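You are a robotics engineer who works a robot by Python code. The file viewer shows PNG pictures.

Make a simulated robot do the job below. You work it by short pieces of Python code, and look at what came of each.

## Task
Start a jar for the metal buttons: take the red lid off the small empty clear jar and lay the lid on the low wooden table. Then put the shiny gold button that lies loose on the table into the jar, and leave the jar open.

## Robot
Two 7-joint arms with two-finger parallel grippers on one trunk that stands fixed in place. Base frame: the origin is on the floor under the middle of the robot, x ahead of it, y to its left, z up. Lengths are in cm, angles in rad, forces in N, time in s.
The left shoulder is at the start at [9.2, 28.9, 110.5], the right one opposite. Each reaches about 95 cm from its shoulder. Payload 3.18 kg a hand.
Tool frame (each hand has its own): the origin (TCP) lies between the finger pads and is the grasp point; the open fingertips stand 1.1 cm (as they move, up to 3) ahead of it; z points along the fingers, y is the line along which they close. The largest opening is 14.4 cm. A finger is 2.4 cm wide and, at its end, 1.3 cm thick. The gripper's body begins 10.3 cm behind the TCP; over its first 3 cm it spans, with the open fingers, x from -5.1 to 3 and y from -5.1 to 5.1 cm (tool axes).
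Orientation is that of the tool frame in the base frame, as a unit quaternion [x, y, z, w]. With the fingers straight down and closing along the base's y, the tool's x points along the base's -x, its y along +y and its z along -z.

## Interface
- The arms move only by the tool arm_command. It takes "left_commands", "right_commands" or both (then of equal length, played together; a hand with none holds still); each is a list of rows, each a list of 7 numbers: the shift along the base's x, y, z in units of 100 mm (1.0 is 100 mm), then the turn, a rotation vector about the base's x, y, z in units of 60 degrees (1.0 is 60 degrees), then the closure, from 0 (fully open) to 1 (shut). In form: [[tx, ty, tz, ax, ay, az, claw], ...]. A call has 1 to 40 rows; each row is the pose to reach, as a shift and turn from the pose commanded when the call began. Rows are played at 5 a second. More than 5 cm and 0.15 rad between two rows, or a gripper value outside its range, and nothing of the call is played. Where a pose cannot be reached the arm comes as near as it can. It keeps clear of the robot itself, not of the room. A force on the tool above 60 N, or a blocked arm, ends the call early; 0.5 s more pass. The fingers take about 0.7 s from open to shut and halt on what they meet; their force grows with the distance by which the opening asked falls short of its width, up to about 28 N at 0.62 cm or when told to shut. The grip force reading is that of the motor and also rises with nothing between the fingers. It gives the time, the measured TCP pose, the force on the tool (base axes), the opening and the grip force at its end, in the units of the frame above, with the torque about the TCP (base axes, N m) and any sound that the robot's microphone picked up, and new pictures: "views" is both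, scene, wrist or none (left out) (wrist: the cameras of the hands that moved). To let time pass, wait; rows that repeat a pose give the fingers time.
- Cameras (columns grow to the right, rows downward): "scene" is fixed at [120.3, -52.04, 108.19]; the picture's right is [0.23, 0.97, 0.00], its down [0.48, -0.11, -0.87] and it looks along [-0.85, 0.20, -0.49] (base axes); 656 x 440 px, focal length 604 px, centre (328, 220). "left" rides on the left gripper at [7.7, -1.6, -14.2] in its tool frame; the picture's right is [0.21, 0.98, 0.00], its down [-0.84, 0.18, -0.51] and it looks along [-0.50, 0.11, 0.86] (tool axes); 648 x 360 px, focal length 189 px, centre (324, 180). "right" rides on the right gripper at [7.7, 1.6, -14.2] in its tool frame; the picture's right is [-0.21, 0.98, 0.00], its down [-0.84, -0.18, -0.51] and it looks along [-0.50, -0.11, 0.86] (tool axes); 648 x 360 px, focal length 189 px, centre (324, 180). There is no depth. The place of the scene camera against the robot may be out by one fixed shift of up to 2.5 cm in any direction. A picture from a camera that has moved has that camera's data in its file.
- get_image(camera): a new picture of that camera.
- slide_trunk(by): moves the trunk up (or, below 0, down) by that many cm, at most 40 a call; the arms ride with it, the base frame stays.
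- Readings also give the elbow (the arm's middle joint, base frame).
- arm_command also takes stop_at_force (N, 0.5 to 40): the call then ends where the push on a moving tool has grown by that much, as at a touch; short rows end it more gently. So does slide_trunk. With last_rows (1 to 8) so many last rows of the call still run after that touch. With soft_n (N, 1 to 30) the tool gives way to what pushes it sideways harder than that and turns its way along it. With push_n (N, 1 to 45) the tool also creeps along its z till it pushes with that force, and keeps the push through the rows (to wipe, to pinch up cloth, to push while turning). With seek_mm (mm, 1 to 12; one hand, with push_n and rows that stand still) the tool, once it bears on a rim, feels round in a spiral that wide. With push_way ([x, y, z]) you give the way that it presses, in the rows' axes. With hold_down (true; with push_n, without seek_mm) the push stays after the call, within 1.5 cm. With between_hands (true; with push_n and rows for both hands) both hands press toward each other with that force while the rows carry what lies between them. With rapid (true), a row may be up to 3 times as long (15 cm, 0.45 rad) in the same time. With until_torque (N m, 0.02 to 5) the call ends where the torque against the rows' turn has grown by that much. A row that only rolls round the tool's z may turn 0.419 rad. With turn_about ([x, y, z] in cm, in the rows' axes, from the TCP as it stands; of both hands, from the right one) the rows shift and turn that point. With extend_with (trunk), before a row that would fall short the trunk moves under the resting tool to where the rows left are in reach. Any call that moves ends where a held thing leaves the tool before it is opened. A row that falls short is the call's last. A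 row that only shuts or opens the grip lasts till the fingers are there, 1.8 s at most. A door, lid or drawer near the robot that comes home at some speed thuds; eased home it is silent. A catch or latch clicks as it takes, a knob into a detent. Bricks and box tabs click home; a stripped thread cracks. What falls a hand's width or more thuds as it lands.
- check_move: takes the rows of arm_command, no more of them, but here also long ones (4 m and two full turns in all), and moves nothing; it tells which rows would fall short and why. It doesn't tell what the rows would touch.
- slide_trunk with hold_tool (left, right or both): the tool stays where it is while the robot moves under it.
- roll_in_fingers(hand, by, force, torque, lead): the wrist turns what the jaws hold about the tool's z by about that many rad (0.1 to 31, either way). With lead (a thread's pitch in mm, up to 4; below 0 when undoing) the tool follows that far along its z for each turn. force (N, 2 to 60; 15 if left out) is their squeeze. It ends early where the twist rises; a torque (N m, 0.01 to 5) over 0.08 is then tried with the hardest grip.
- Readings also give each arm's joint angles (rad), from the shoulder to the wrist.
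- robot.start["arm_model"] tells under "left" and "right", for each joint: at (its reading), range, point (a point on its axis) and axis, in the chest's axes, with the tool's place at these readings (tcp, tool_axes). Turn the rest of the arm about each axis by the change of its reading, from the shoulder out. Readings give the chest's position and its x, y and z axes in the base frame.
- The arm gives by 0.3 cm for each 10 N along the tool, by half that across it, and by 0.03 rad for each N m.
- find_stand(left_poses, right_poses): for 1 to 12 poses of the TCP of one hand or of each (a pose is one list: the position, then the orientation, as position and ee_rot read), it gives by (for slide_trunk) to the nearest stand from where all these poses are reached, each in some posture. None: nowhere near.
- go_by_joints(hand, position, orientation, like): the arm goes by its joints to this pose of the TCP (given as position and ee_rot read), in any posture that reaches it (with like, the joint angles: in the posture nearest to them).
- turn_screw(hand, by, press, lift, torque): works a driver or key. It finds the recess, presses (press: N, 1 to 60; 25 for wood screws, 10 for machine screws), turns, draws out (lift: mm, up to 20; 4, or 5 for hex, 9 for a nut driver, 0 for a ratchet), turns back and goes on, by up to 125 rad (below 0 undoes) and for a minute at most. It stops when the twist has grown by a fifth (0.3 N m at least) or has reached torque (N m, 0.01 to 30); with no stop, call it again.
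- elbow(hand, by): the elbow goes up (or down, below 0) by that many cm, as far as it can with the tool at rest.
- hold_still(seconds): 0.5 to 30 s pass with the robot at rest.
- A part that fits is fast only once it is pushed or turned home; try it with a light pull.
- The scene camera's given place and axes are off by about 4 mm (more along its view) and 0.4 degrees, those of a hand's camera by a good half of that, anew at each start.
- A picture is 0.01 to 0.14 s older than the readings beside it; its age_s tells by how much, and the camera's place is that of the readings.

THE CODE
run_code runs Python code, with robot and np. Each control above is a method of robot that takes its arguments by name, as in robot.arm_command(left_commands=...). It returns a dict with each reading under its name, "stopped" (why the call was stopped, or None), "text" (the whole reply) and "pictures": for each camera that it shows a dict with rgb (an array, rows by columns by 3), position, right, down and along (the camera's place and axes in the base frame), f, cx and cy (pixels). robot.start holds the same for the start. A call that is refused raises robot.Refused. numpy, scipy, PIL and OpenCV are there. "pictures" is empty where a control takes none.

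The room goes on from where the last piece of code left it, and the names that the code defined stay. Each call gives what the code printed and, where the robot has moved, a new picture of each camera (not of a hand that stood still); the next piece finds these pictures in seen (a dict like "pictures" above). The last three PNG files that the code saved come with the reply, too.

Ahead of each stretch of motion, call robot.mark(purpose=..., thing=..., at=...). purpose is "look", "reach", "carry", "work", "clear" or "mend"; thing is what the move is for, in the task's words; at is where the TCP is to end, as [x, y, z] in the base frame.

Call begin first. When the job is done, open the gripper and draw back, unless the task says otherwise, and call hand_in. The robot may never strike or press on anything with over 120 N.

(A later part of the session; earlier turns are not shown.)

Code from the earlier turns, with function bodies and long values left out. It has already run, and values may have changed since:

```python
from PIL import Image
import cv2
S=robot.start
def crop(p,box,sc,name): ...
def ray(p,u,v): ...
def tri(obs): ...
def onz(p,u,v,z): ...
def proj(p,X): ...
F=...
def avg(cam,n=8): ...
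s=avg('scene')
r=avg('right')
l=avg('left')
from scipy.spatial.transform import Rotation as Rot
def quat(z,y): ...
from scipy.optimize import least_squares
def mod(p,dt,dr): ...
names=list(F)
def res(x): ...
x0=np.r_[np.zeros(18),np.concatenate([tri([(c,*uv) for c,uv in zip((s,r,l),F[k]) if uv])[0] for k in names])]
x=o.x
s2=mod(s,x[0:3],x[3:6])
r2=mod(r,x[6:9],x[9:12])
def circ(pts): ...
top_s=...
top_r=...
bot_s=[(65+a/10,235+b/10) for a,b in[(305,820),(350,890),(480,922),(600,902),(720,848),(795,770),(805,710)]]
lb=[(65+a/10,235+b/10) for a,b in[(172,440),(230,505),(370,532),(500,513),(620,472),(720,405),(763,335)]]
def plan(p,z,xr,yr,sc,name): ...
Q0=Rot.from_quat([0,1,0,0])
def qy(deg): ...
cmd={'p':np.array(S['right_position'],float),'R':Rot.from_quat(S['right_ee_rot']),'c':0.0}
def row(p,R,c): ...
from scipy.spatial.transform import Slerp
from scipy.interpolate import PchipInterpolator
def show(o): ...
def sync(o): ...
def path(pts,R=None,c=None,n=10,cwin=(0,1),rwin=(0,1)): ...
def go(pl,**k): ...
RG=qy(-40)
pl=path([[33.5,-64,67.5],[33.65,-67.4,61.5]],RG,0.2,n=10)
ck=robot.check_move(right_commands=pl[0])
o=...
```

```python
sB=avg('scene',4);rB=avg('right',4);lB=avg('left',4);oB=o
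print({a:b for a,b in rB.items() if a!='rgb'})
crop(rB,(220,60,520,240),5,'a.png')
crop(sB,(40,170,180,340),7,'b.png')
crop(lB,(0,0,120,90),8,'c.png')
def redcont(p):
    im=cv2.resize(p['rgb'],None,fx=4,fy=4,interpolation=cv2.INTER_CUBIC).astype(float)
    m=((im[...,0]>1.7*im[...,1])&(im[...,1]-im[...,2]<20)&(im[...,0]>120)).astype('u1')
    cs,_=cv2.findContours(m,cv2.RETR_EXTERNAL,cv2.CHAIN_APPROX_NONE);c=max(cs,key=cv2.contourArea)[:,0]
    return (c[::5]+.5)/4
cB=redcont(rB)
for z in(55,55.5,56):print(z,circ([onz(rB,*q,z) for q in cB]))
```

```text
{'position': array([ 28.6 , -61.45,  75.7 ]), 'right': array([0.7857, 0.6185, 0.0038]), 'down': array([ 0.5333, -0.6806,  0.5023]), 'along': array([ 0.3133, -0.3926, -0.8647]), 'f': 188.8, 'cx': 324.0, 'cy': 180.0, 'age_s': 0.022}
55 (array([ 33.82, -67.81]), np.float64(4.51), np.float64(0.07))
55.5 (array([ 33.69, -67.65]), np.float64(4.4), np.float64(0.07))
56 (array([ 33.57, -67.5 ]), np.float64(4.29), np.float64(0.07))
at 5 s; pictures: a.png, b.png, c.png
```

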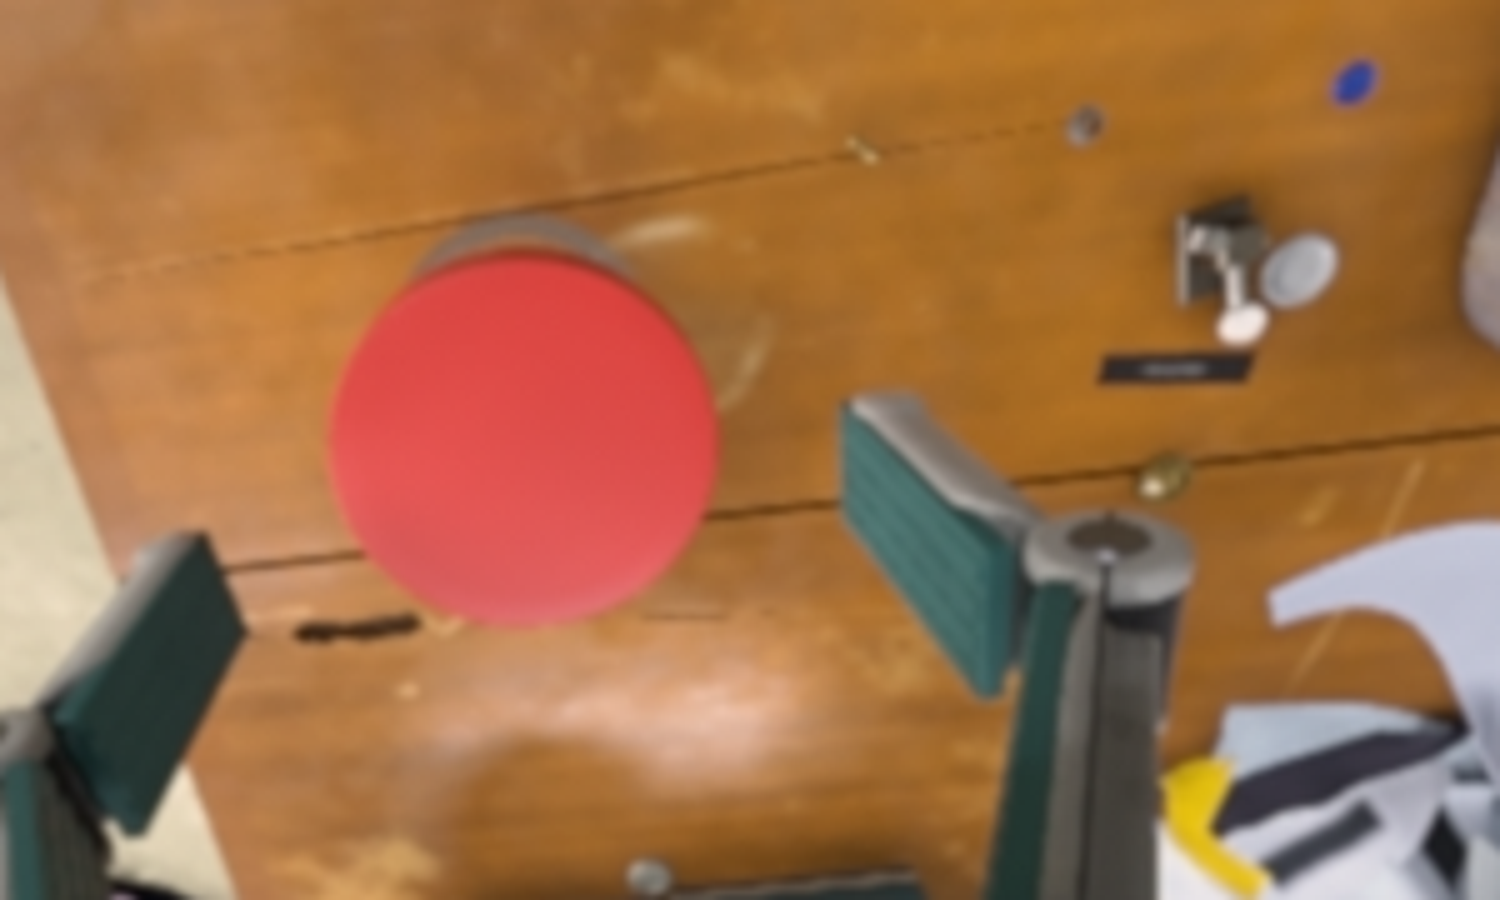

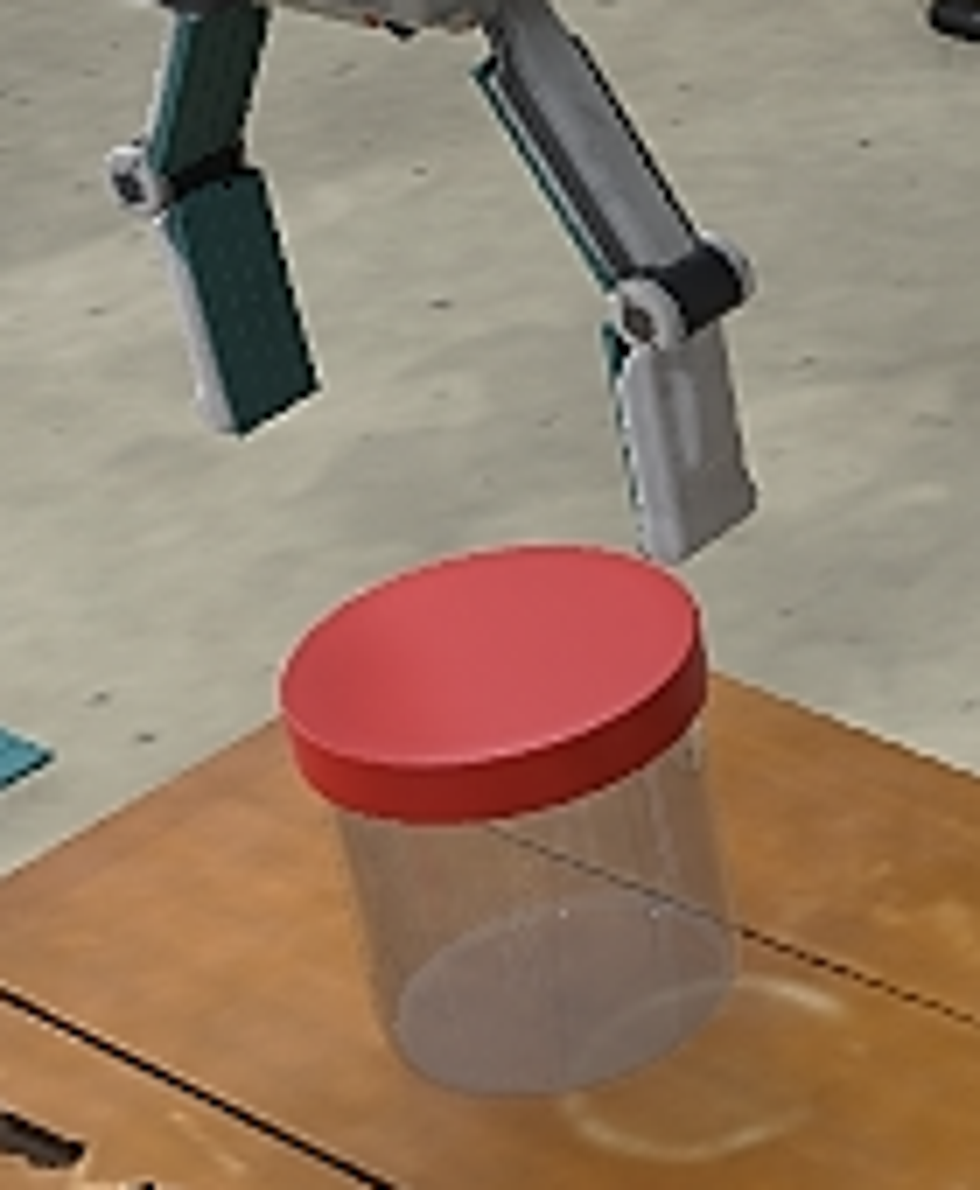

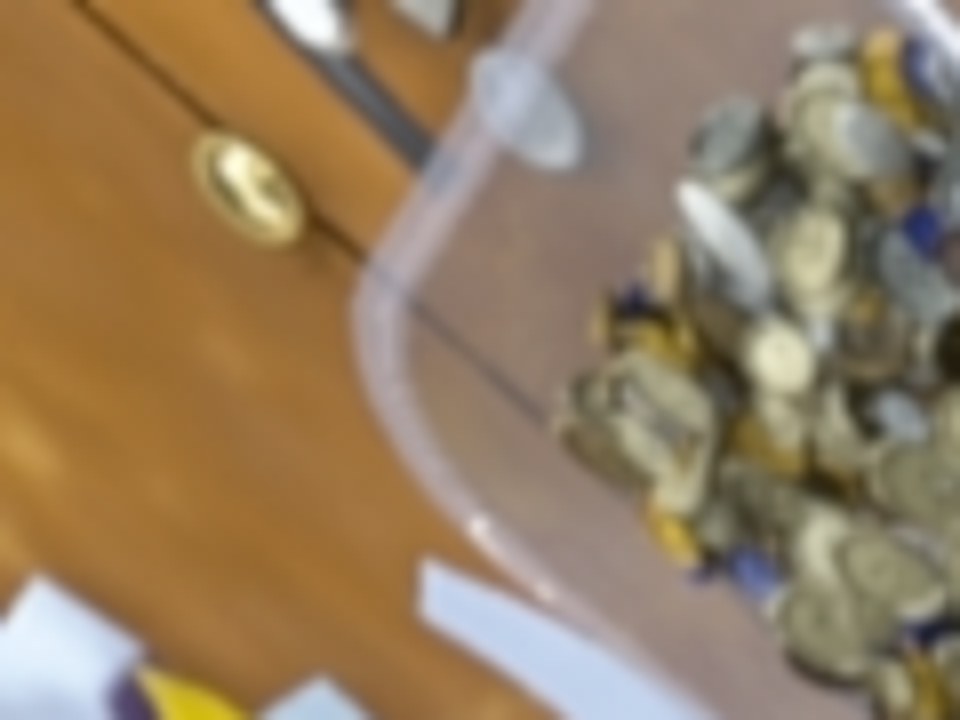

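```python
def modc(p,dt,dr):  # change in camera's own axes
    M=np.c_[p['right'],p['down'],p['along']];return mod(p,M@dt,M@dr)
B=lambda a,b:(220+a/5,60+b/5)
OBS={k:[(n,c,uv) for n,c,uv in zip('srl',(s,r,l),v) if uv] for k,v in F.items() if k!='lid'}
OBS['gold']+=[('r',rB,B(1164,479)),('l',lB,(249/8,188/8))]
OBS['grey']+=[('r',rB,B(1300,270)),('l',lB,(527/8,108/8))]
OBS['blue']+=[('r',rB,B(1355,82))]
OBS['white']+=[('r',rB,B(1242,325))]
OBS['snap']+=[('r',rB,B(1085,126))]
C=lambda a,b:(165+a/12,330+b/12)
OBS['lab1']=[('s',s,C(300,433)),('r',rB,B(1097,384))]
OBS['lab2']=[('s',s,C(366,380)),('r',rB,B(1104,355))]
OBS['lab3']=[('s',s,C(652,556)),('r',rB,B(1256,353))]
OBS['lab4']=[('s',s,C(584,611)),('r',rB,B(1247,382))]
OBS['spot']=[('s',s,(116/4,220+498/4)),('r',r,(195+208/12,95+653/12)),('r',rB,B(407,689))]
OBS['pin']=[('s',s,(751/4,220+392/4)),('r',rB,B(866,153))]
def tool(o,v):return np.array(o['right_position'])+Rot.from_quat(o['right_ee_rot']).apply(v)
TIPS=[('r',rB,oB,(1.2,-1),B(205,533)),('r',rB,oB,(-1.2,-1),B(249,632)),('r',rB,oB,(1.2,1),B(840,402)),('r',rB,oB,(-1.2,1),B(841,515)),
      ('s',sB,oB,(1.2,-1),(40+322/7,170+388/7)),('s',sB,oB,(-1.2,-1),(40+241/7,170+438/7))]
def bundle():
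    names=list(OBS)
    def cam(x,n,c):
        return mod(c,x[0:3],x[3:6]) if n=='s' else modc(c,x[6:9],x[9:12]) if n=='r' else modc(c,x[12:15],x[15:18])
    def res(x):
        e=list(x[0:3]/1.3)+list(x[3:6]/.005)+list(x[6:9]/.2)+list(x[9:12]/.004)+list(x[12:15]/.2)+list(x[15:18]/.004)
        cx,cy,cz,R,tz=x[18:23]
        for n,c,pts,sg in(('s',s,top_s,.1),('r',r,top_r,.2),('r',rB,cB[::12],.1)):
            cc=cam(x,n,c)
            e+=[(np.linalg.norm(onz(cc,*q,cz)[:2]-[cx,cy])-R)/sg for q in pts]
        for n,c,oo,(tx,sy),uv in TIPS:
            e+=list((proj(cam(x,n,c),tool(oo,[tx,sy*oo['right_gripper_width']/2,tz]))-uv)/.7)
        for i,k in enumerate(names):
            for n,c,uv in OBS[k]:e+=list((proj(cam(x,n,c),x[23+3*i:26+3*i])-uv)/.4)
        return np.array(e)
    x0=np.r_[np.zeros(18),33.6,-67.5,55.4,4.5,2,np.concatenate([tri([(c,*uv) for n,c,uv in OBS[k]])[0] for k in names])]
    o=least_squares(res,x0,loss='soft_l1');x=o.x
    np.set_printoptions(suppress=True)
    print(x[:18].round(3),'cost',o.cost,len(o.fun));print('lid,tip',x[18:23].round(2))
    pts={k:x[23+3*i:26+3*i].round(2) for i,k in enumerate(names)};print(pts)
    return x,(lambda n,c:cam(x,n,c)),pts
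X,fix,pts=bundle()
print('silver',onz(fix('r',rB),*B(648,876),45.8))
print('box edge',onz(fix('r',rB),306,244,45.5),onz(fix('r',rB),404,234,45.5))
for n,c,oo,(tx,sy),uv in TIPS:print(proj(fix(n,c),tool(oo,[tx,sy*oo['right_gripper_width']/2,X[22]]))-uv)
```

```text
[-0.467 -0.374 -0.152 -0.009  0.001 -0.     0.106  0.223 -0.089  0.001
 -0.006 -0.002 -0.118  0.04   0.81   0.003 -0.001 -0.008] cost 29.716657908492714 144
lid,tip [ 33.87 -67.94  55.2    4.52   1.65]
{'gold': array([ 54.11, -57.84,  45.55]), 'grey': array([ 51.26, -51.24,  45.48]), 'blue': array([ 47.76, -47.5 ,  45.34]), 'white': array([ 50.47, -53.56,  46.72]), 'seamend': array([ 27.6 , -83.88,  45.19]), 'snap': array([ 42.73, -52.89,  45.31]), 'lab1': array([ 49.6 , -57.26,  45.26]), 'lab2': array([ 48.9 , -56.49,  45.31]), 'lab3': array([ 52.75, -53.34,  45.23]), 'lab4': array([ 53.46, -54.11,  45.21]), 'spot': array([ 38.69, -81.49,  45.26]), 'pin': array([ 38.25, -57.26,  45.41])}
silver [ 52.68744789 -82.87932998  45.8       ]
box edge [ 46.90355548 -91.4559387   45.5       ] [ 62.18540157 -75.31483767  45.5       ]
[ 1.22654491 -1.07501732]
[1.27928726 0.06870993]
[-0.89432006  0.34514498]
[0.01803907 1.8620657 ]
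[-0.20152181 -0.20436646]
[-0.11648329 -0.35904293]
at 5 s; pictures: none, as the robot has not moved
```

```python
def und(c,uv,k,fs):
    q=(np.array(uv,float)-[c['cx'],c['cy']])/c['f'];q=q*(1+fs+k*(q@q));return q*c['f']+[c['cx'],c['cy']]
def bundle2(ks=.03,fsig=.01,verbose=False):
    names=list(OBS);N=31
    def cam(x,n,c):
        return mod(c,x[0:3],x[3:6]) if n=='s' else modc(c,x[6:9],x[9:12]) if n=='r' else modc(c,x[12:15],x[15:18])
    U=lambda x,n,c,uv:und(c,uv,x[23+'srl'.index(n)],x[26+'srl'.index(n)])
    def res(x):
        e=list(x[0:3]/1.3)+list(x[3:6]/.005)+list(x[6:9]/.2)+list(x[9:12]/.004)+list(x[12:15]/.2)+list(x[15:18]/.004)+list(x[23:26]/ks)+list(x[26:29]/fsig)+list(x[29:31]/.1)
        cx,cy,cz,R,tz=x[18:23]
        for n,c,pts,sg in(('s',s,top_s,.1),('r',r,top_r,.2),('r',rB,cB[::12],.1)):
            cc=cam(x,n,c)
            e+=[(np.linalg.norm(onz(cc,*U(x,n,c,q),cz)[:2]-[cx,cy])-R)/sg for q in pts]
        for n,c,oo,(tx,sy),uv in TIPS:
            e+=list((proj(cam(x,n,c),tool(oo,[tx+np.sign(tx)*x[29],sy*(oo['right_gripper_width']/2+x[30]),tz]))-U(x,n,c,uv))/.7)
        for i,k in enumerate(names):
            for n,c,uv in OBS[k]:e+=list((proj(cam(x,n,c),x[N+3*i:N+3+3*i])-U(x,n,c,uv))/.4)
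        return np.array(e)
    x0=np.r_[np.zeros(18),33.6,-67.5,55.4,4.5,2,np.zeros(8),np.concatenate([tri([(c,*uv) for n,c,uv in OBS[k]])[0] for k in names])]
    o=least_squares(res,x0,loss='soft_l1',x_scale='jac');x=o.x
    print(x[:18].round(3),'k,f',x[23:31].round(4),'cost',o.cost,len(o.fun));print('lid,tip',x[18:23].round(2))
    pts={k:x[N+3*i:N+3+3*i].round(2) for i,k in enumerate(names)};print(pts)
    return x,(lambda n,c:cam(x,n,c)),(lambda n,c,uv:U(x,n,c,uv)),pts
_=bundle2(1e-5,.02);_=bundle2(.05,1e-5);X,fix,UD,pts=bundle2(.05,.01)
```

```text
[-0.431 -0.192 -0.032 -0.007  0.     0.002  0.069  0.173 -0.052 -0.002
 -0.003 -0.001 -0.037  0.134  1.115 -0.001  0.001 -0.007] k,f [ 0.     -0.     -0.      0.0035  0.0072  0.0165 -0.0316  0.1226] cost 24.78141277478167 152
lid,tip [ 33.89 -67.93  55.21   4.54   1.72]
{'gold': array([ 54.25, -57.72,  45.61]), 'grey': array([ 51.37, -51.1 ,  45.54]), 'blue': array([ 47.84, -47.37,  45.41]), 'white': array([ 50.57, -53.44,  46.8 ]), 'seamend': array([ 27.62, -83.95,  45.11]), 'snap': array([ 42.8 , -52.78,  45.35]), 'lab1': array([ 49.72, -57.14,  45.31]), 'lab2': array([ 49.01, -56.37,  45.36]), 'lab3': array([ 52.88, -53.21,  45.3 ]), 'lab4': array([ 53.59, -53.97,  45.28]), 'spot': array([ 38.77, -81.51,  45.23]), 'pin': array([ 38.3 , -57.18,  45.43])}
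[-0.607 -0.414 -0.763 -0.003  0.002  0.002  0.078 -0.006  0.005 -0.001
 -0.003 -0.002 -0.035  0.109  0.033 -0.    -0.004 -0.002] k,f [ 0.0297 -0.0007 -0.0112 -0.      0.      0.     -0.0227  0.1869] cost 19.327582389820865 152
lid,tip [ 33.89 -67.92  54.78   4.56   2.17]
{'gold': array([ 54.21, -57.67,  45.21]), 'grey': array([ 51.28, -51.08,  45.24]), 'blue': array([ 47.76, -47.35,  45.12]), 'white': array([ 50.51, -53.41,  46.46]), 'seamend': array([ 27.64, -84.03,  44.63]), 'snap': array([ 42.75, -52.74,  45.02]), 'lab1': array([ 49.67, -57.11,  44.95]), 'lab2': array([ 48.96, -56.33,  45.01]), 'lab3': array([ 52.82, -53.18,  44.96]), 'lab4': array([ 53.53, -53.94,  44.93]), 'spot': array([ 38.79, -81.6 ,  44.72]), 'pin': array([ 38.26, -57.13,  45.08])}
[-0.53  -0.383 -0.662 -0.003  0.002  0.003  0.069  0.013  0.014 -0.001
 -0.003 -0.002 -0.025  0.139  0.05  -0.001 -0.002 -0.003] k,f [ 0.0317 -0.0011 -0.0108 -0.0015  0.0028  0.0046 -0.0229  0.1829] cost 19.033009007624656 152
lid,tip [ 33.89 -67.92  54.84   4.56   2.11]
{'gold': array([ 54.22, -57.67,  45.29]), 'grey': array([ 51.29, -51.07,  45.31]), 'blue': array([ 47.76, -47.35,  45.19]), 'white': array([ 50.52, -53.4 ,  46.54]), 'seamend': array([ 27.63, -84.04,  44.69]), 'snap': array([ 42.75, -52.74,  45.1 ]), 'lab1': array([ 49.68, -57.1 ,  45.03]), 'lab2': array([ 48.97, -56.33,  45.08]), 'lab3': array([ 52.82, -53.17,  45.03]), 'lab4': array([ 53.54, -53.94,  45.01]), 'spot': array([ 38.8 , -81.6 ,  44.78]), 'pin': array([ 38.26, -57.12,  45.16])}
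at 5 s; pictures: none, as the robot has not moved
```

```python
sync(oB)
G=np.array([33.87,-67.9,56.05])
robot.mark(purpose='reach',thing='red lid',at=list(G))
rows,end=path([G],RG,0.26,n=5)
rows+=[row(G,RG,c) for c in(.31,.36,.415)]
o=go((rows,(G,RG,.415)));oC=o
sC=avg('scene',3);rC=avg('right',3)
crop(sC,(50,210,180,340),8,'a.png');crop(rC,(220,80,440,260),5,'b.png')
```

```text
stopped: None
t: 8.1
right_position: [33.98, -67.72, 56.13]
right_ee_rot: [0.344, 0.939, -0.002, 0.002]
right_wrist_force: [0.2, 0.0, 3.2]
right_mean force: [-0.15, -0.01, 1.04]
right_wrist_torque: [-0.06, 0.03, -0.01]
right_gripper_width: 9.06
right_finger_force: 26.7
right_joint angles: [0.555, 2.033, -1.042, 1.916, 2.039, -0.489, 0.698]
right_elbow: [19.56, -62.48, 111.65]
right joints allow a turn about the tool's z of: [2.967, -3.84]
trunk travel left (down, up): [-6.8, 30.1]
chest position: [15.23, 0.08, 98.88]
chest axes: [[0.8087, -0.0002, -0.5883], [0.0, 1.0, -0.0002], [0.5883, 0.0002, 0.8087]]
at 8 s; pictures: scene, right, a.png, b.png
```

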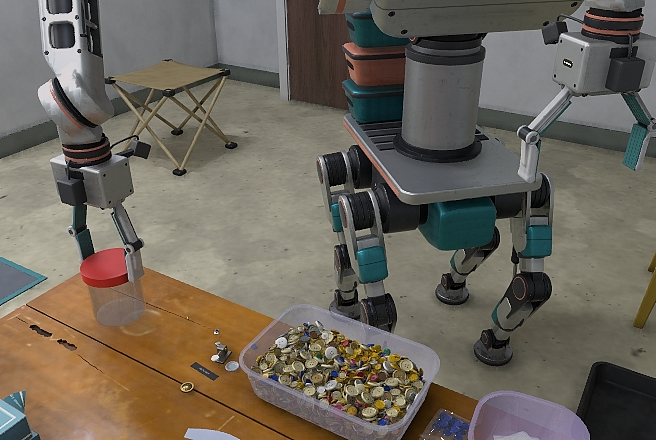

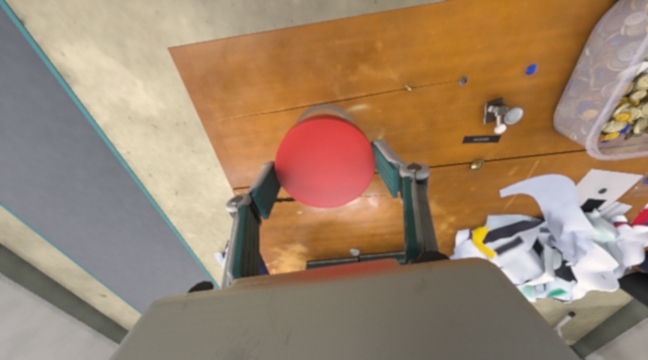

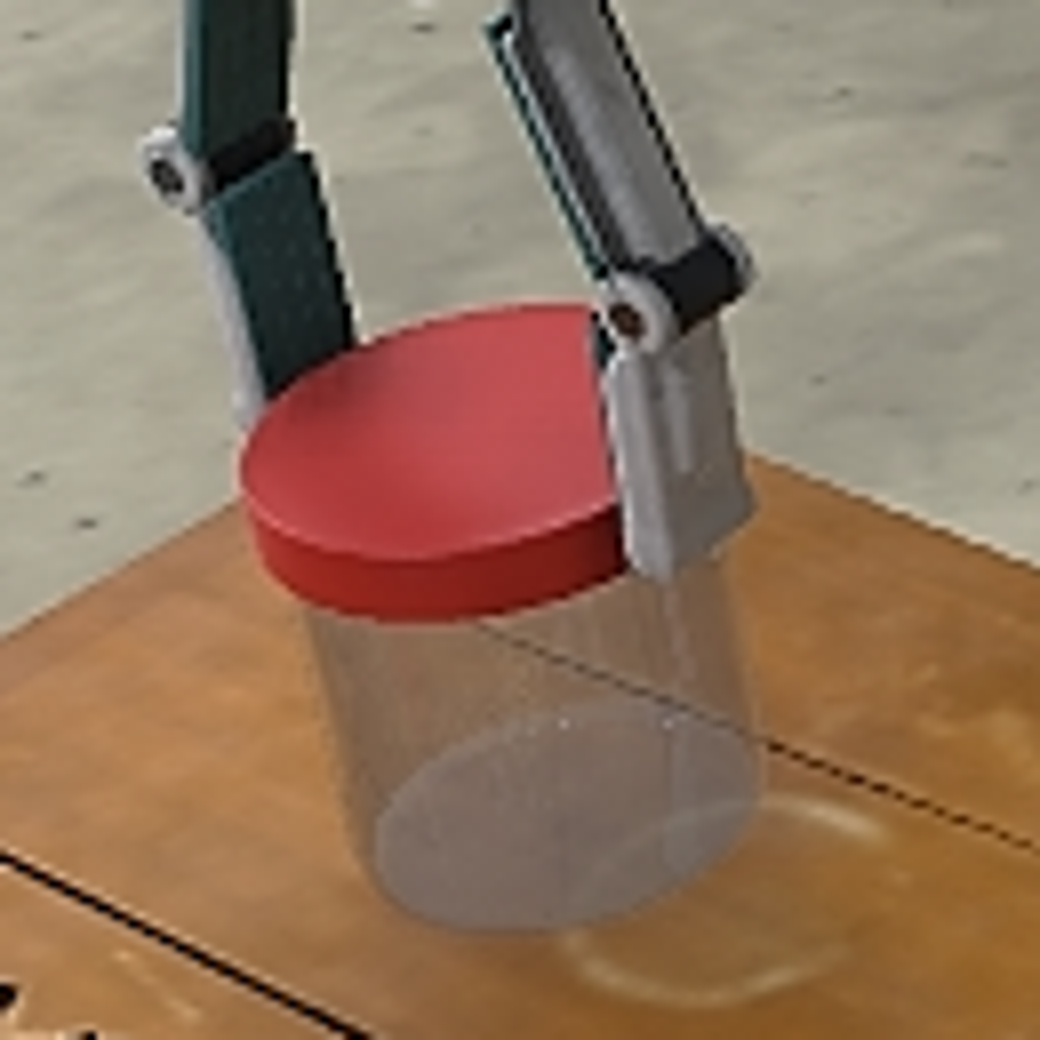

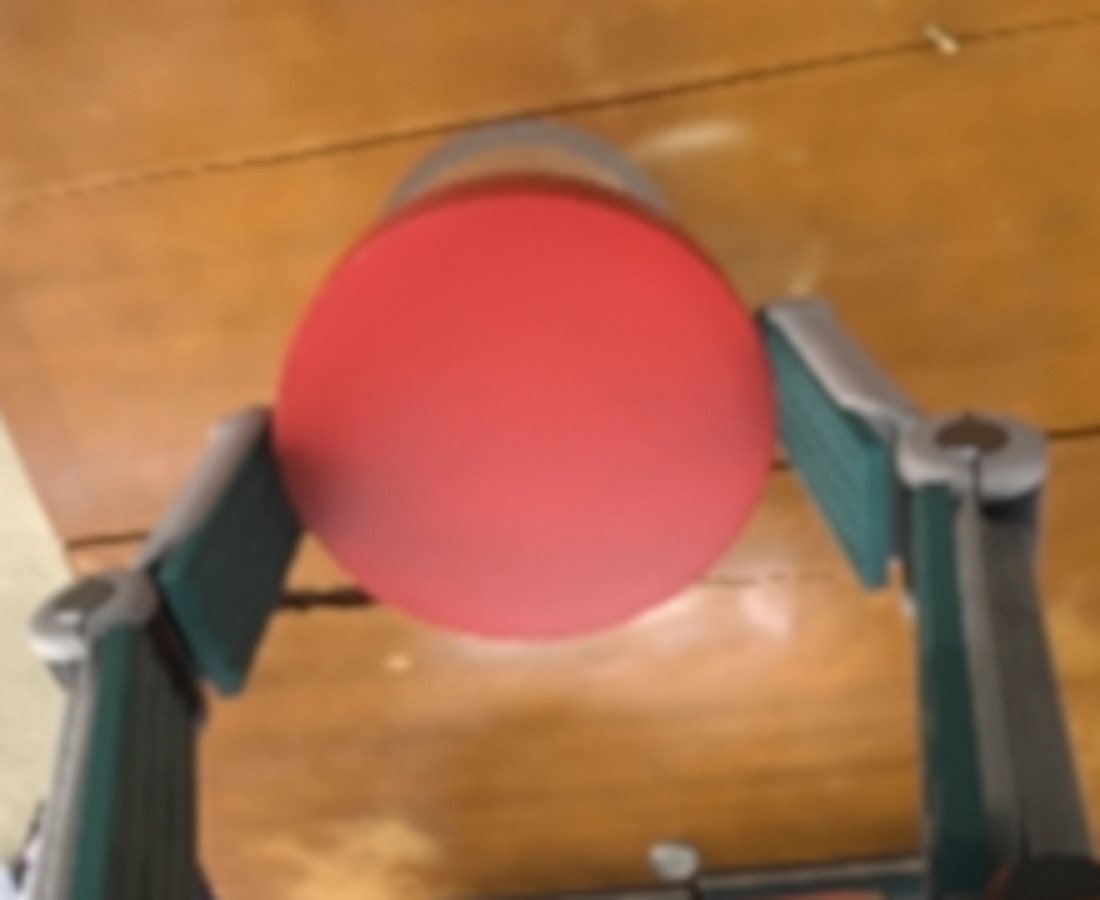

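```python
robot.mark(purpose='work',thing='red lid',at=list(G+[0,0,3.5]))
o=go(path([G+[0,0,3.5]],n=6));oD=o
sD=avg('scene',3);rD=avg('right',3)
crop(sD,(50,200,180,340),7,'a.png')
```

```text
stopped: None
t: 9.6
right_position: [33.98, -67.87, 59.6]
right_ee_rot: [0.344, 0.939, -0.001, 0.002]
right_wrist_force: [0.0, 0.4, -0.7]
right_wrist_torque: [0.01, -0.02, 0.0]
right_gripper_width: 9.06
right_finger_force: 27.2
right_joint angles: [0.63, 2.11, -1.075, 1.958, 2.133, -0.539, 0.641]
right_elbow: [18.59, -61.53, 113.97]
right joints allow a turn about the tool's z of: [2.967, -3.84]
trunk travel left (down, up): [-6.8, 30.1]
chest position: [15.24, 0.06, 98.88]
chest axes: [[0.8085, 0.0, -0.5884], [0.0, 1.0, 0.0001], [0.5884, 0.0, 0.8085]]
at 10 s; pictures: scene, right, a.png
```

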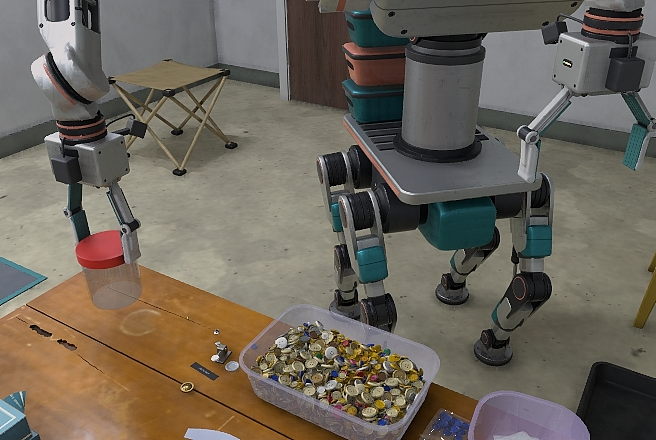

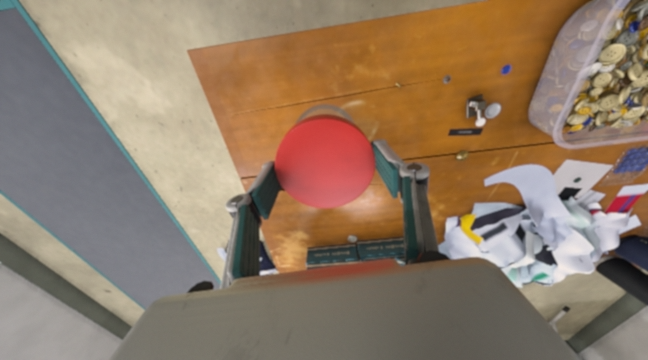

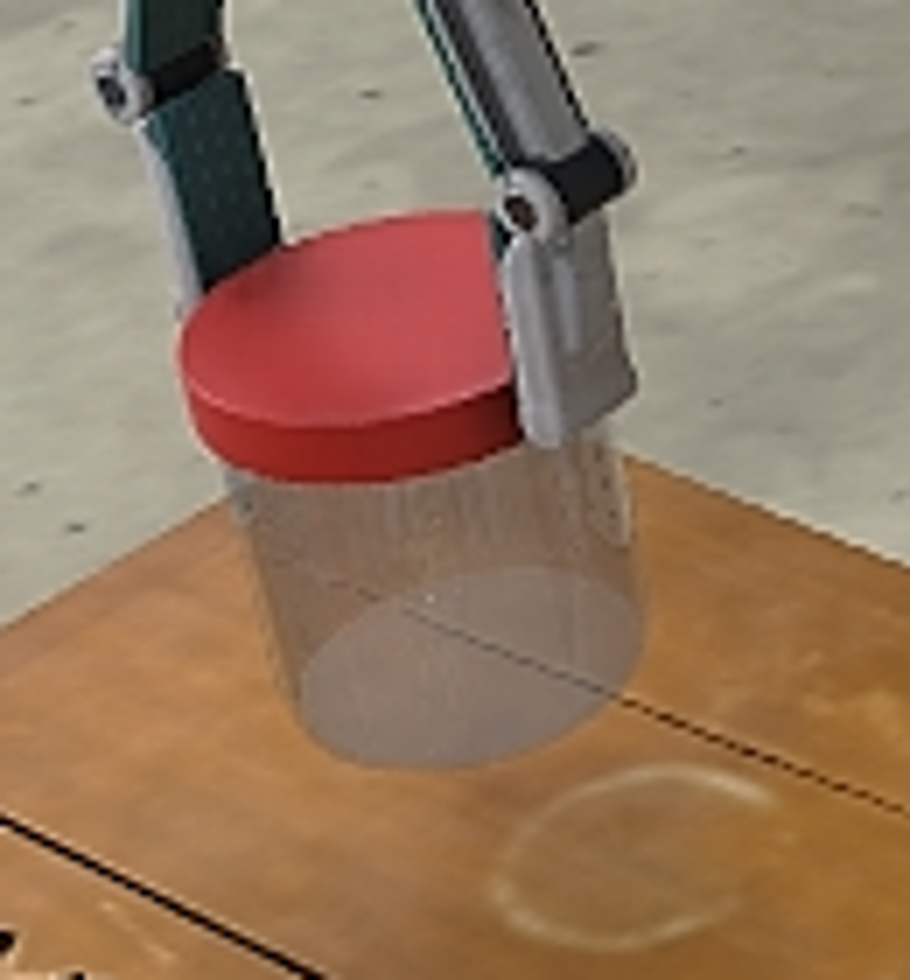

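```python
print(oD['text'])
im=np.hstack([rC['rgb'][90:220,260:390],rD['rgb'][90:220,260:390]]);crop(im,(0,0,260,130),5,'a.png')
CM={'right':cmd,'left':{'p':np.array(oD['left_position'],float),'R':Rot.from_quat(oD['left_ee_rot']),'c':0.0}}
def path2(hand,*a,**k):
    global cmd
    cmd=CM[hand]
    try:return path(*a,**k)
    finally:cmd=CM['right']
def sideR(az,tilt,up=1):
    az,tilt=np.radians([az,tilt]);z=np.array([np.cos(az)*np.cos(tilt),np.sin(az)*np.cos(tilt),-np.sin(tilt)])
    y=np.cross(z,[0,0,up]);return Rot.from_quat(quat(z,y))
AM=S['arm_model']
def fk(hand,q,o):
    m=AM[hand];T=np.eye(4);P=[]
    for i in range(7):
        p=np.array(m['point'][i]);P.append(T[:3,:3]@p+T[:3,3])
        a=np.array(m['axis'][i]);R=Rot.from_rotvec(a/np.linalg.norm(a)*(q[i]-m['at'][i])).as_matrix();A=np.eye(4);A[:3,:3]=R;A[:3,3]=p-R@p;T=T@A
    Cx=np.array(o['chest axes']).T;cp=np.array(o['chest position'])
    return Cx@(T[:3,:3]@m['tcp']+T[:3,3])+cp,Rot.from_matrix(Cx@T[:3,:3]@np.array(m['tool_axes']).T),[Cx@p+cp for p in P]
print(fk('left',oD['left_joint angles'],oD)[0],fk('right',oD['right_joint angles'],oD)[0])
def follow(hand,rows,o):
    q=np.array(o[hand+'_joint angles']);c=CM[hand];lo,hi=np.array(AM[hand]['range']).T;out=[]
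    for rw in rows:
        p=c['p']+10*np.array(rw[:3]);R=Rot.from_rotvec(np.array(rw[3:6])*np.pi/3)*c['R'];q0=q.copy()
        def e(q):
            a,b,_=fk(hand,q,o);return np.r_[a-p,30*(b*R.inv()).as_rotvec(),.5*(q-q0)]
        z=least_squares(e,np.clip(q,lo+1e-4,hi-1e-4),bounds=(lo,hi));q=z.x;out.append(np.r_[q,np.linalg.norm(z.fun[:6])])
    return np.array(out)
M=np.array([47,-46,69.5])
for up in(1,-1):
  for az in(-70,-85):
    RL=sideR(az,12,up);L=M-[0,0,7.0];zl=RL.apply([0,0,1])
    pl=path2('left',[L-16*zl,L],RL,0,n=24)
    print(up,az,robot.check_move(left_commands=pl[0])['text'],follow('left',pl[0],oD)[[11,-1]].round(2))
pr=path2('right',[M],n=10);print(robot.check_move(right_commands=pr[0])['text'],follow('right',pr[0],oD)[-1].round(2))
```

```text
t: 9.6
left_position: [57.04, -3.67, 74.57]
left_ee_rot: [0.0, 1.0, 0.002, 0.0]
left_wrist_force: [-0.2, -0.1, 0.6]
left_wrist_torque: [-0.01, -0.01, -0.02]
left_gripper_width: 14.42
left_finger_force: 0.0
left_joint angles: [2.433, 0.098, -1.77, 1.672, -1.848, 1.649, -2.105]
left_elbow: [52.78, 29.38, 105.57]
right_position: [33.98, -67.87, 59.6]
right_ee_rot: [0.344, 0.939, -0.001, 0.002]
right_wrist_force: [0.0, 0.4, -0.7]
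right_wrist_torque: [0.01, -0.02, 0.0]
right_gripper_width: 9.06
right_finger_force: 27.2
right_joint angles: [0.63, 2.11, -1.075, 1.958, 2.133, -0.539, 0.641]
right_elbow: [18.59, -61.53, 113.97]
right joints allow a turn about the tool's z of: [2.967, -3.84]
trunk travel left (down, up): [-6.8, 30.1]
chest position: [15.24, 0.06, 98.88]
chest axes: [[0.8085, 0.0, -0.5884], [0.0, 1.0, 0.0001], [0.5884, 0.0, 0.8085]]
[56.91595285 -3.49202988 74.6235906 ] [ 33.76636388 -67.76263949  59.5397406 ]
1 -70 left hand would fall short: row 18, 19, 20, 21, 22, 23, 24 (row 18: joint 5 at its end (1 is at the shoulder); short by 1.3 cm and 0.052 rad; no clear posture reaches the last pose from here; with extend_with the robot looks for a place from which the rows are in reach) [[ 1.77  0.01 -1.53  1.83 -2.29  1.12 -0.84  0.  ]
 [ 1.01 -0.4  -1.24  1.13 -2.86  0.28 -0.17  3.25]]
1 -85 left hand would fall short: row 21, 22, 23, 24 (row 21: the arm would meet the robot's body; short by 0.5 cm and 0.017 rad; no clear posture reaches the last pose from here; with extend_with the robot looks for a place from which the rows are in reach) [[ 1.83 -0.01 -1.51  1.62 -1.96  1.13 -1.21  0.  ]
 [ 1.36 -0.4  -1.55  1.01 -2.09  0.12 -0.38  0.75]]
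-1 -70 left hand would fall short: row 11, 12, 13, 14, 15, 16, 17, 18, 19, 20, 21, 22, 23, 24 (row 11: the arm would meet the robot's body; short by 2.3 cm and 0.087 rad; no clear posture reaches the last pose from here; with extend_with the robot looks for a place from which the rows are in reach) [[ 2.32 -0.35 -1.93  1.95 -2.78  1.38 -1.45  0.  ]
 [ 1.19 -0.4  -1.38  1.05 -2.86  0.2  -3.    4.01]]
-1 -85 left hand would fall short: row 13, 14, 15, 16, 17, 18, 19, 20, 21, 22, 23, 24 (row 13: the arm would meet the robot's body; short by 2.5 cm and 0.105 rad; no clear posture reaches the last pose from here; with extend_with the robot looks for a place from which the rows are in reach) [[ 2.2  -0.17 -1.89  1.92 -2.76  1.18 -1.66  0.  ]
 [ 1.42 -0.4  -1.63  1.01 -2.49  0.07 -3.    0.77]]
every row is in reach [ 0.26  2.51 -0.3   2.29  2.22 -0.58  1.3   0.  ]
at 10 s; pictures: scene, a.png
```

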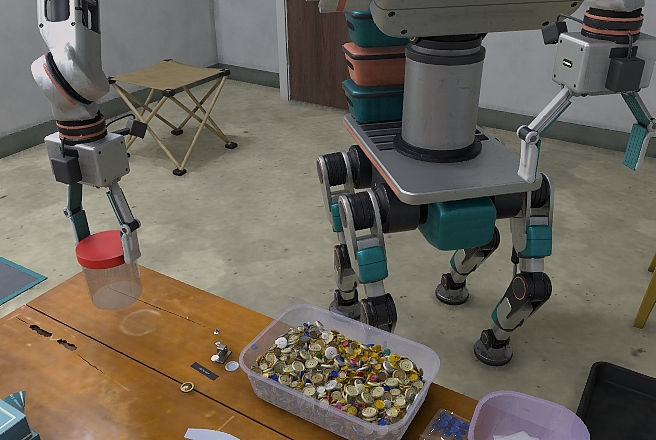

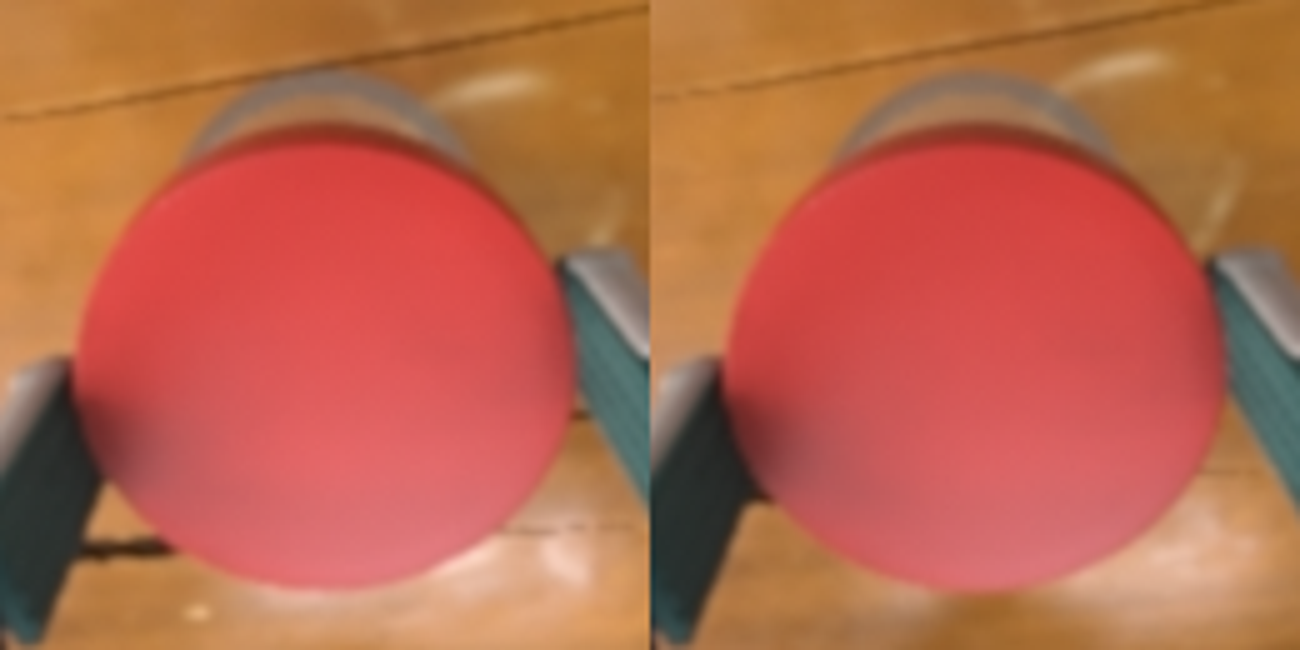

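```python
for M in ([48,-38,69.5],[52,-36,69.5],[50,-32,69.5],[54,-30,70],[52,-26,70]):
  M=np.array(M,float)
  pr=path2('right',[M,M+[0,0,6]],n=16);print('\nM',M,robot.check_move(right_commands=pr[0])['text'][:150],follow('right',pr[0],oD)[-1].round(2))
  for az in(-80,-90,-100):
    RL=sideR(az,12,1);L=M-[0,0,7.0];zl=RL.apply([0,0,1])
    pl=path2('left',[L-10*zl,L],RL,0,n=32,rwin=(0,.75))
    print(az,robot.check_move(left_commands=pl[0])['text'][:170],follow('left',pl[0],oD)[-1].round(2))
```

```text
M [ 48.  -38.   69.5] every row is in reach [ 0.34  2.48 -0.01  2.36  2.31 -0.86  1.62  0.  ]
-80 left hand would fall short: row 32 (row 32: the arm would meet the robot's body; short by 0.5 cm and 0.0 rad; another posture of the arm reaches the last pose; with exten [ 1.06 -0.22 -1.23  1.34 -2.52  0.41 -0.49  0.  ]
-90 every row is in reach [ 1.21 -0.21 -1.29  1.25 -1.9   0.44 -0.98  0.  ]
-100 every row is in reach [ 1.29 -0.25 -1.26  1.09 -1.56  0.66 -1.44  0.  ]

M [ 52.  -36.   69.5] every row is in reach [ 0.22  2.52  0.12  2.25  2.38 -0.88  1.62  0.  ]
-80 every row is in reach [ 1.15 -0.18 -1.22  1.31 -2.31  0.39 -0.61  0.  ]
-90 every row is in reach [ 1.26 -0.18 -1.24  1.2  -1.73  0.5  -1.17  0.  ]
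-100 every row is in reach [ 1.34 -0.24 -1.22  1.02 -1.46  0.74 -1.56  0.  ]

M [ 50.  -32.   69.5] every row is in reach [ 0.19  2.51  0.25  2.33  2.3  -0.91  1.83  0.  ]
-80 every row is in reach [ 1.07 -0.07 -1.2   1.5  -2.43  0.46 -0.55  0.  ]
-90 every row is in reach [ 1.23 -0.05 -1.28  1.4  -1.85  0.47 -1.    0.  ]
-100 every row is in reach [ 1.31 -0.09 -1.26  1.25 -1.52  0.68 -1.42  0.  ]

M [ 54. -30.  70.] every row is in reach [ 0.07  2.53  0.38  2.2   2.36 -1.    1.86  0.  ]
-80 every row is in reach [ 1.16 -0.03 -1.19  1.47 -2.24  0.44 -0.65  0.  ]
-90 every row is in reach [ 1.28 -0.02 -1.24  1.35 -1.68  0.52 -1.15  0.  ]
-100 every row is in reach [ 1.36 -0.07 -1.23  1.19 -1.42  0.76 -1.53  0.  ]

M [ 52. -26.  70.] every row is in reach [ 0.01  2.52  0.54  2.27  2.3  -1.05  2.06  0.  ]
-80 every row is in reach [ 1.1   0.09 -1.18  1.63 -2.32  0.47 -0.6   0.  ]
-90 every row is in reach [ 1.26  0.1  -1.26  1.52 -1.75  0.5  -1.04  0.  ]
-100 every row is in reach [ 1.33  0.06 -1.25  1.38 -1.45  0.71 -1.44  0.  ]
at 10 s; pictures: scene
```

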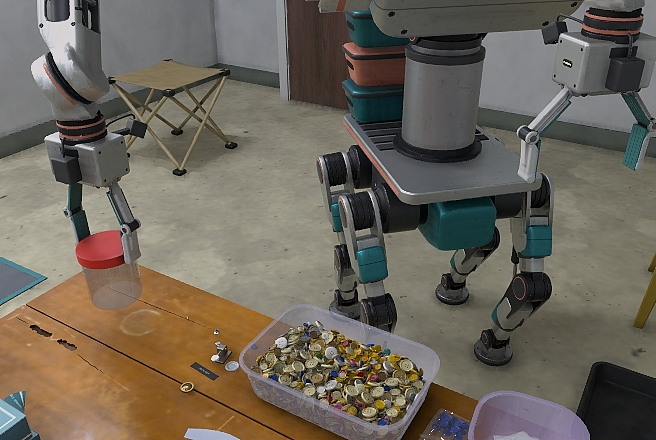

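```python
M=np.array([52,-35,69.5]);RL=sideR(-91,11,1);zl=RL.apply([0,0,1]);L=M+[.1,.05,-7.2]
pl=path2('left',[L-13*zl,L-6*zl,L],RL,0.17,n=27,rwin=(0,.78),cwin=(.5,1))
pr=path2('right',[[39.5,-58,66],M],n=17)
pr=(pr[0]+[pr[0][-1]]*10,pr[1])
def go2(pl=None,pr=None,**k):
    a={}
    if pl:a['left_commands']=pl[0]
    if pr:a['right_commands']=pr[0]
    o=robot.arm_command(**a,**k)
    for h,p in(('left',pl),('right',pr)):
        if p:
            CM[h].update(p=np.array(p[1][0],float),R=p[1][1],c=p[1][2])
            if o['stopped']:CM[h].update(p=np.array(o[h+'_position'],float),R=Rot.from_quat(o[h+'_ee_rot']))
    print('stopped:',o['stopped']);print(o['text']);return o
ck=robot.check_move(left_commands=pl[0],right_commands=pr[0]);print(ck['text'])
if 'every row' in ck['text']:
    robot.mark(purpose='carry',thing='small clear jar, to the left hand that is to hold it',at=list(M))
    o=oE=go2(pl,pr)
    sE=avg('scene',3);lE=avg('left',3);rE=avg('right',3)
    crop(sE,(260,150,480,330),5,'a.png');crop(lE,(180,20,480,280),4,'b.png');crop(rE,(200,40,480,280),4,'c.png')
```

```text
every row is in reach
stopped: None
t: 15.6
left_position: [52.13, -34.83, 62.4]
left_ee_rot: [-0.543, 0.547, -0.448, -0.454]
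left_wrist_force: [1.1, 0.7, 0.1]
left_wrist_torque: [0.0, 0.01, -0.01]
left_gripper_width: 11.89
left_finger_force: 0.0
left_joint angles: [1.244, -0.152, -1.23, 1.223, -1.667, 0.511, -1.239]
left_elbow: [38.29, 20.35, 69.23]
right_position: [52.06, -34.92, 69.58]
right_ee_rot: [0.344, 0.939, -0.001, 0.002]
right_wrist_force: [0.3, 0.3, -1.0]
right_wrist_torque: [-0.03, -0.02, 0.01]
right_gripper_width: 9.06
right_finger_force: 27.1
right_joint angles: [-0.031, 2.337, 0.314, 2.258, 2.053, -0.993, 1.953]
right_elbow: [35.27, -54.42, 116.52]
left joints allow a turn about the tool's z of: [1.745, 0.0]
right joints allow a turn about the tool's z of: [1.222, -5.236]
trunk travel left (down, up): [-6.8, 30.1]
chest position: [15.23, 0.06, 98.89]
chest axes: [[0.8088, 0.0, -0.5881], [0.0, 1.0, 0.0], [0.5881, 0.0, 0.8088]]
at 16 s; pictures: scene, right, left, a.png, b.png, c.png
```

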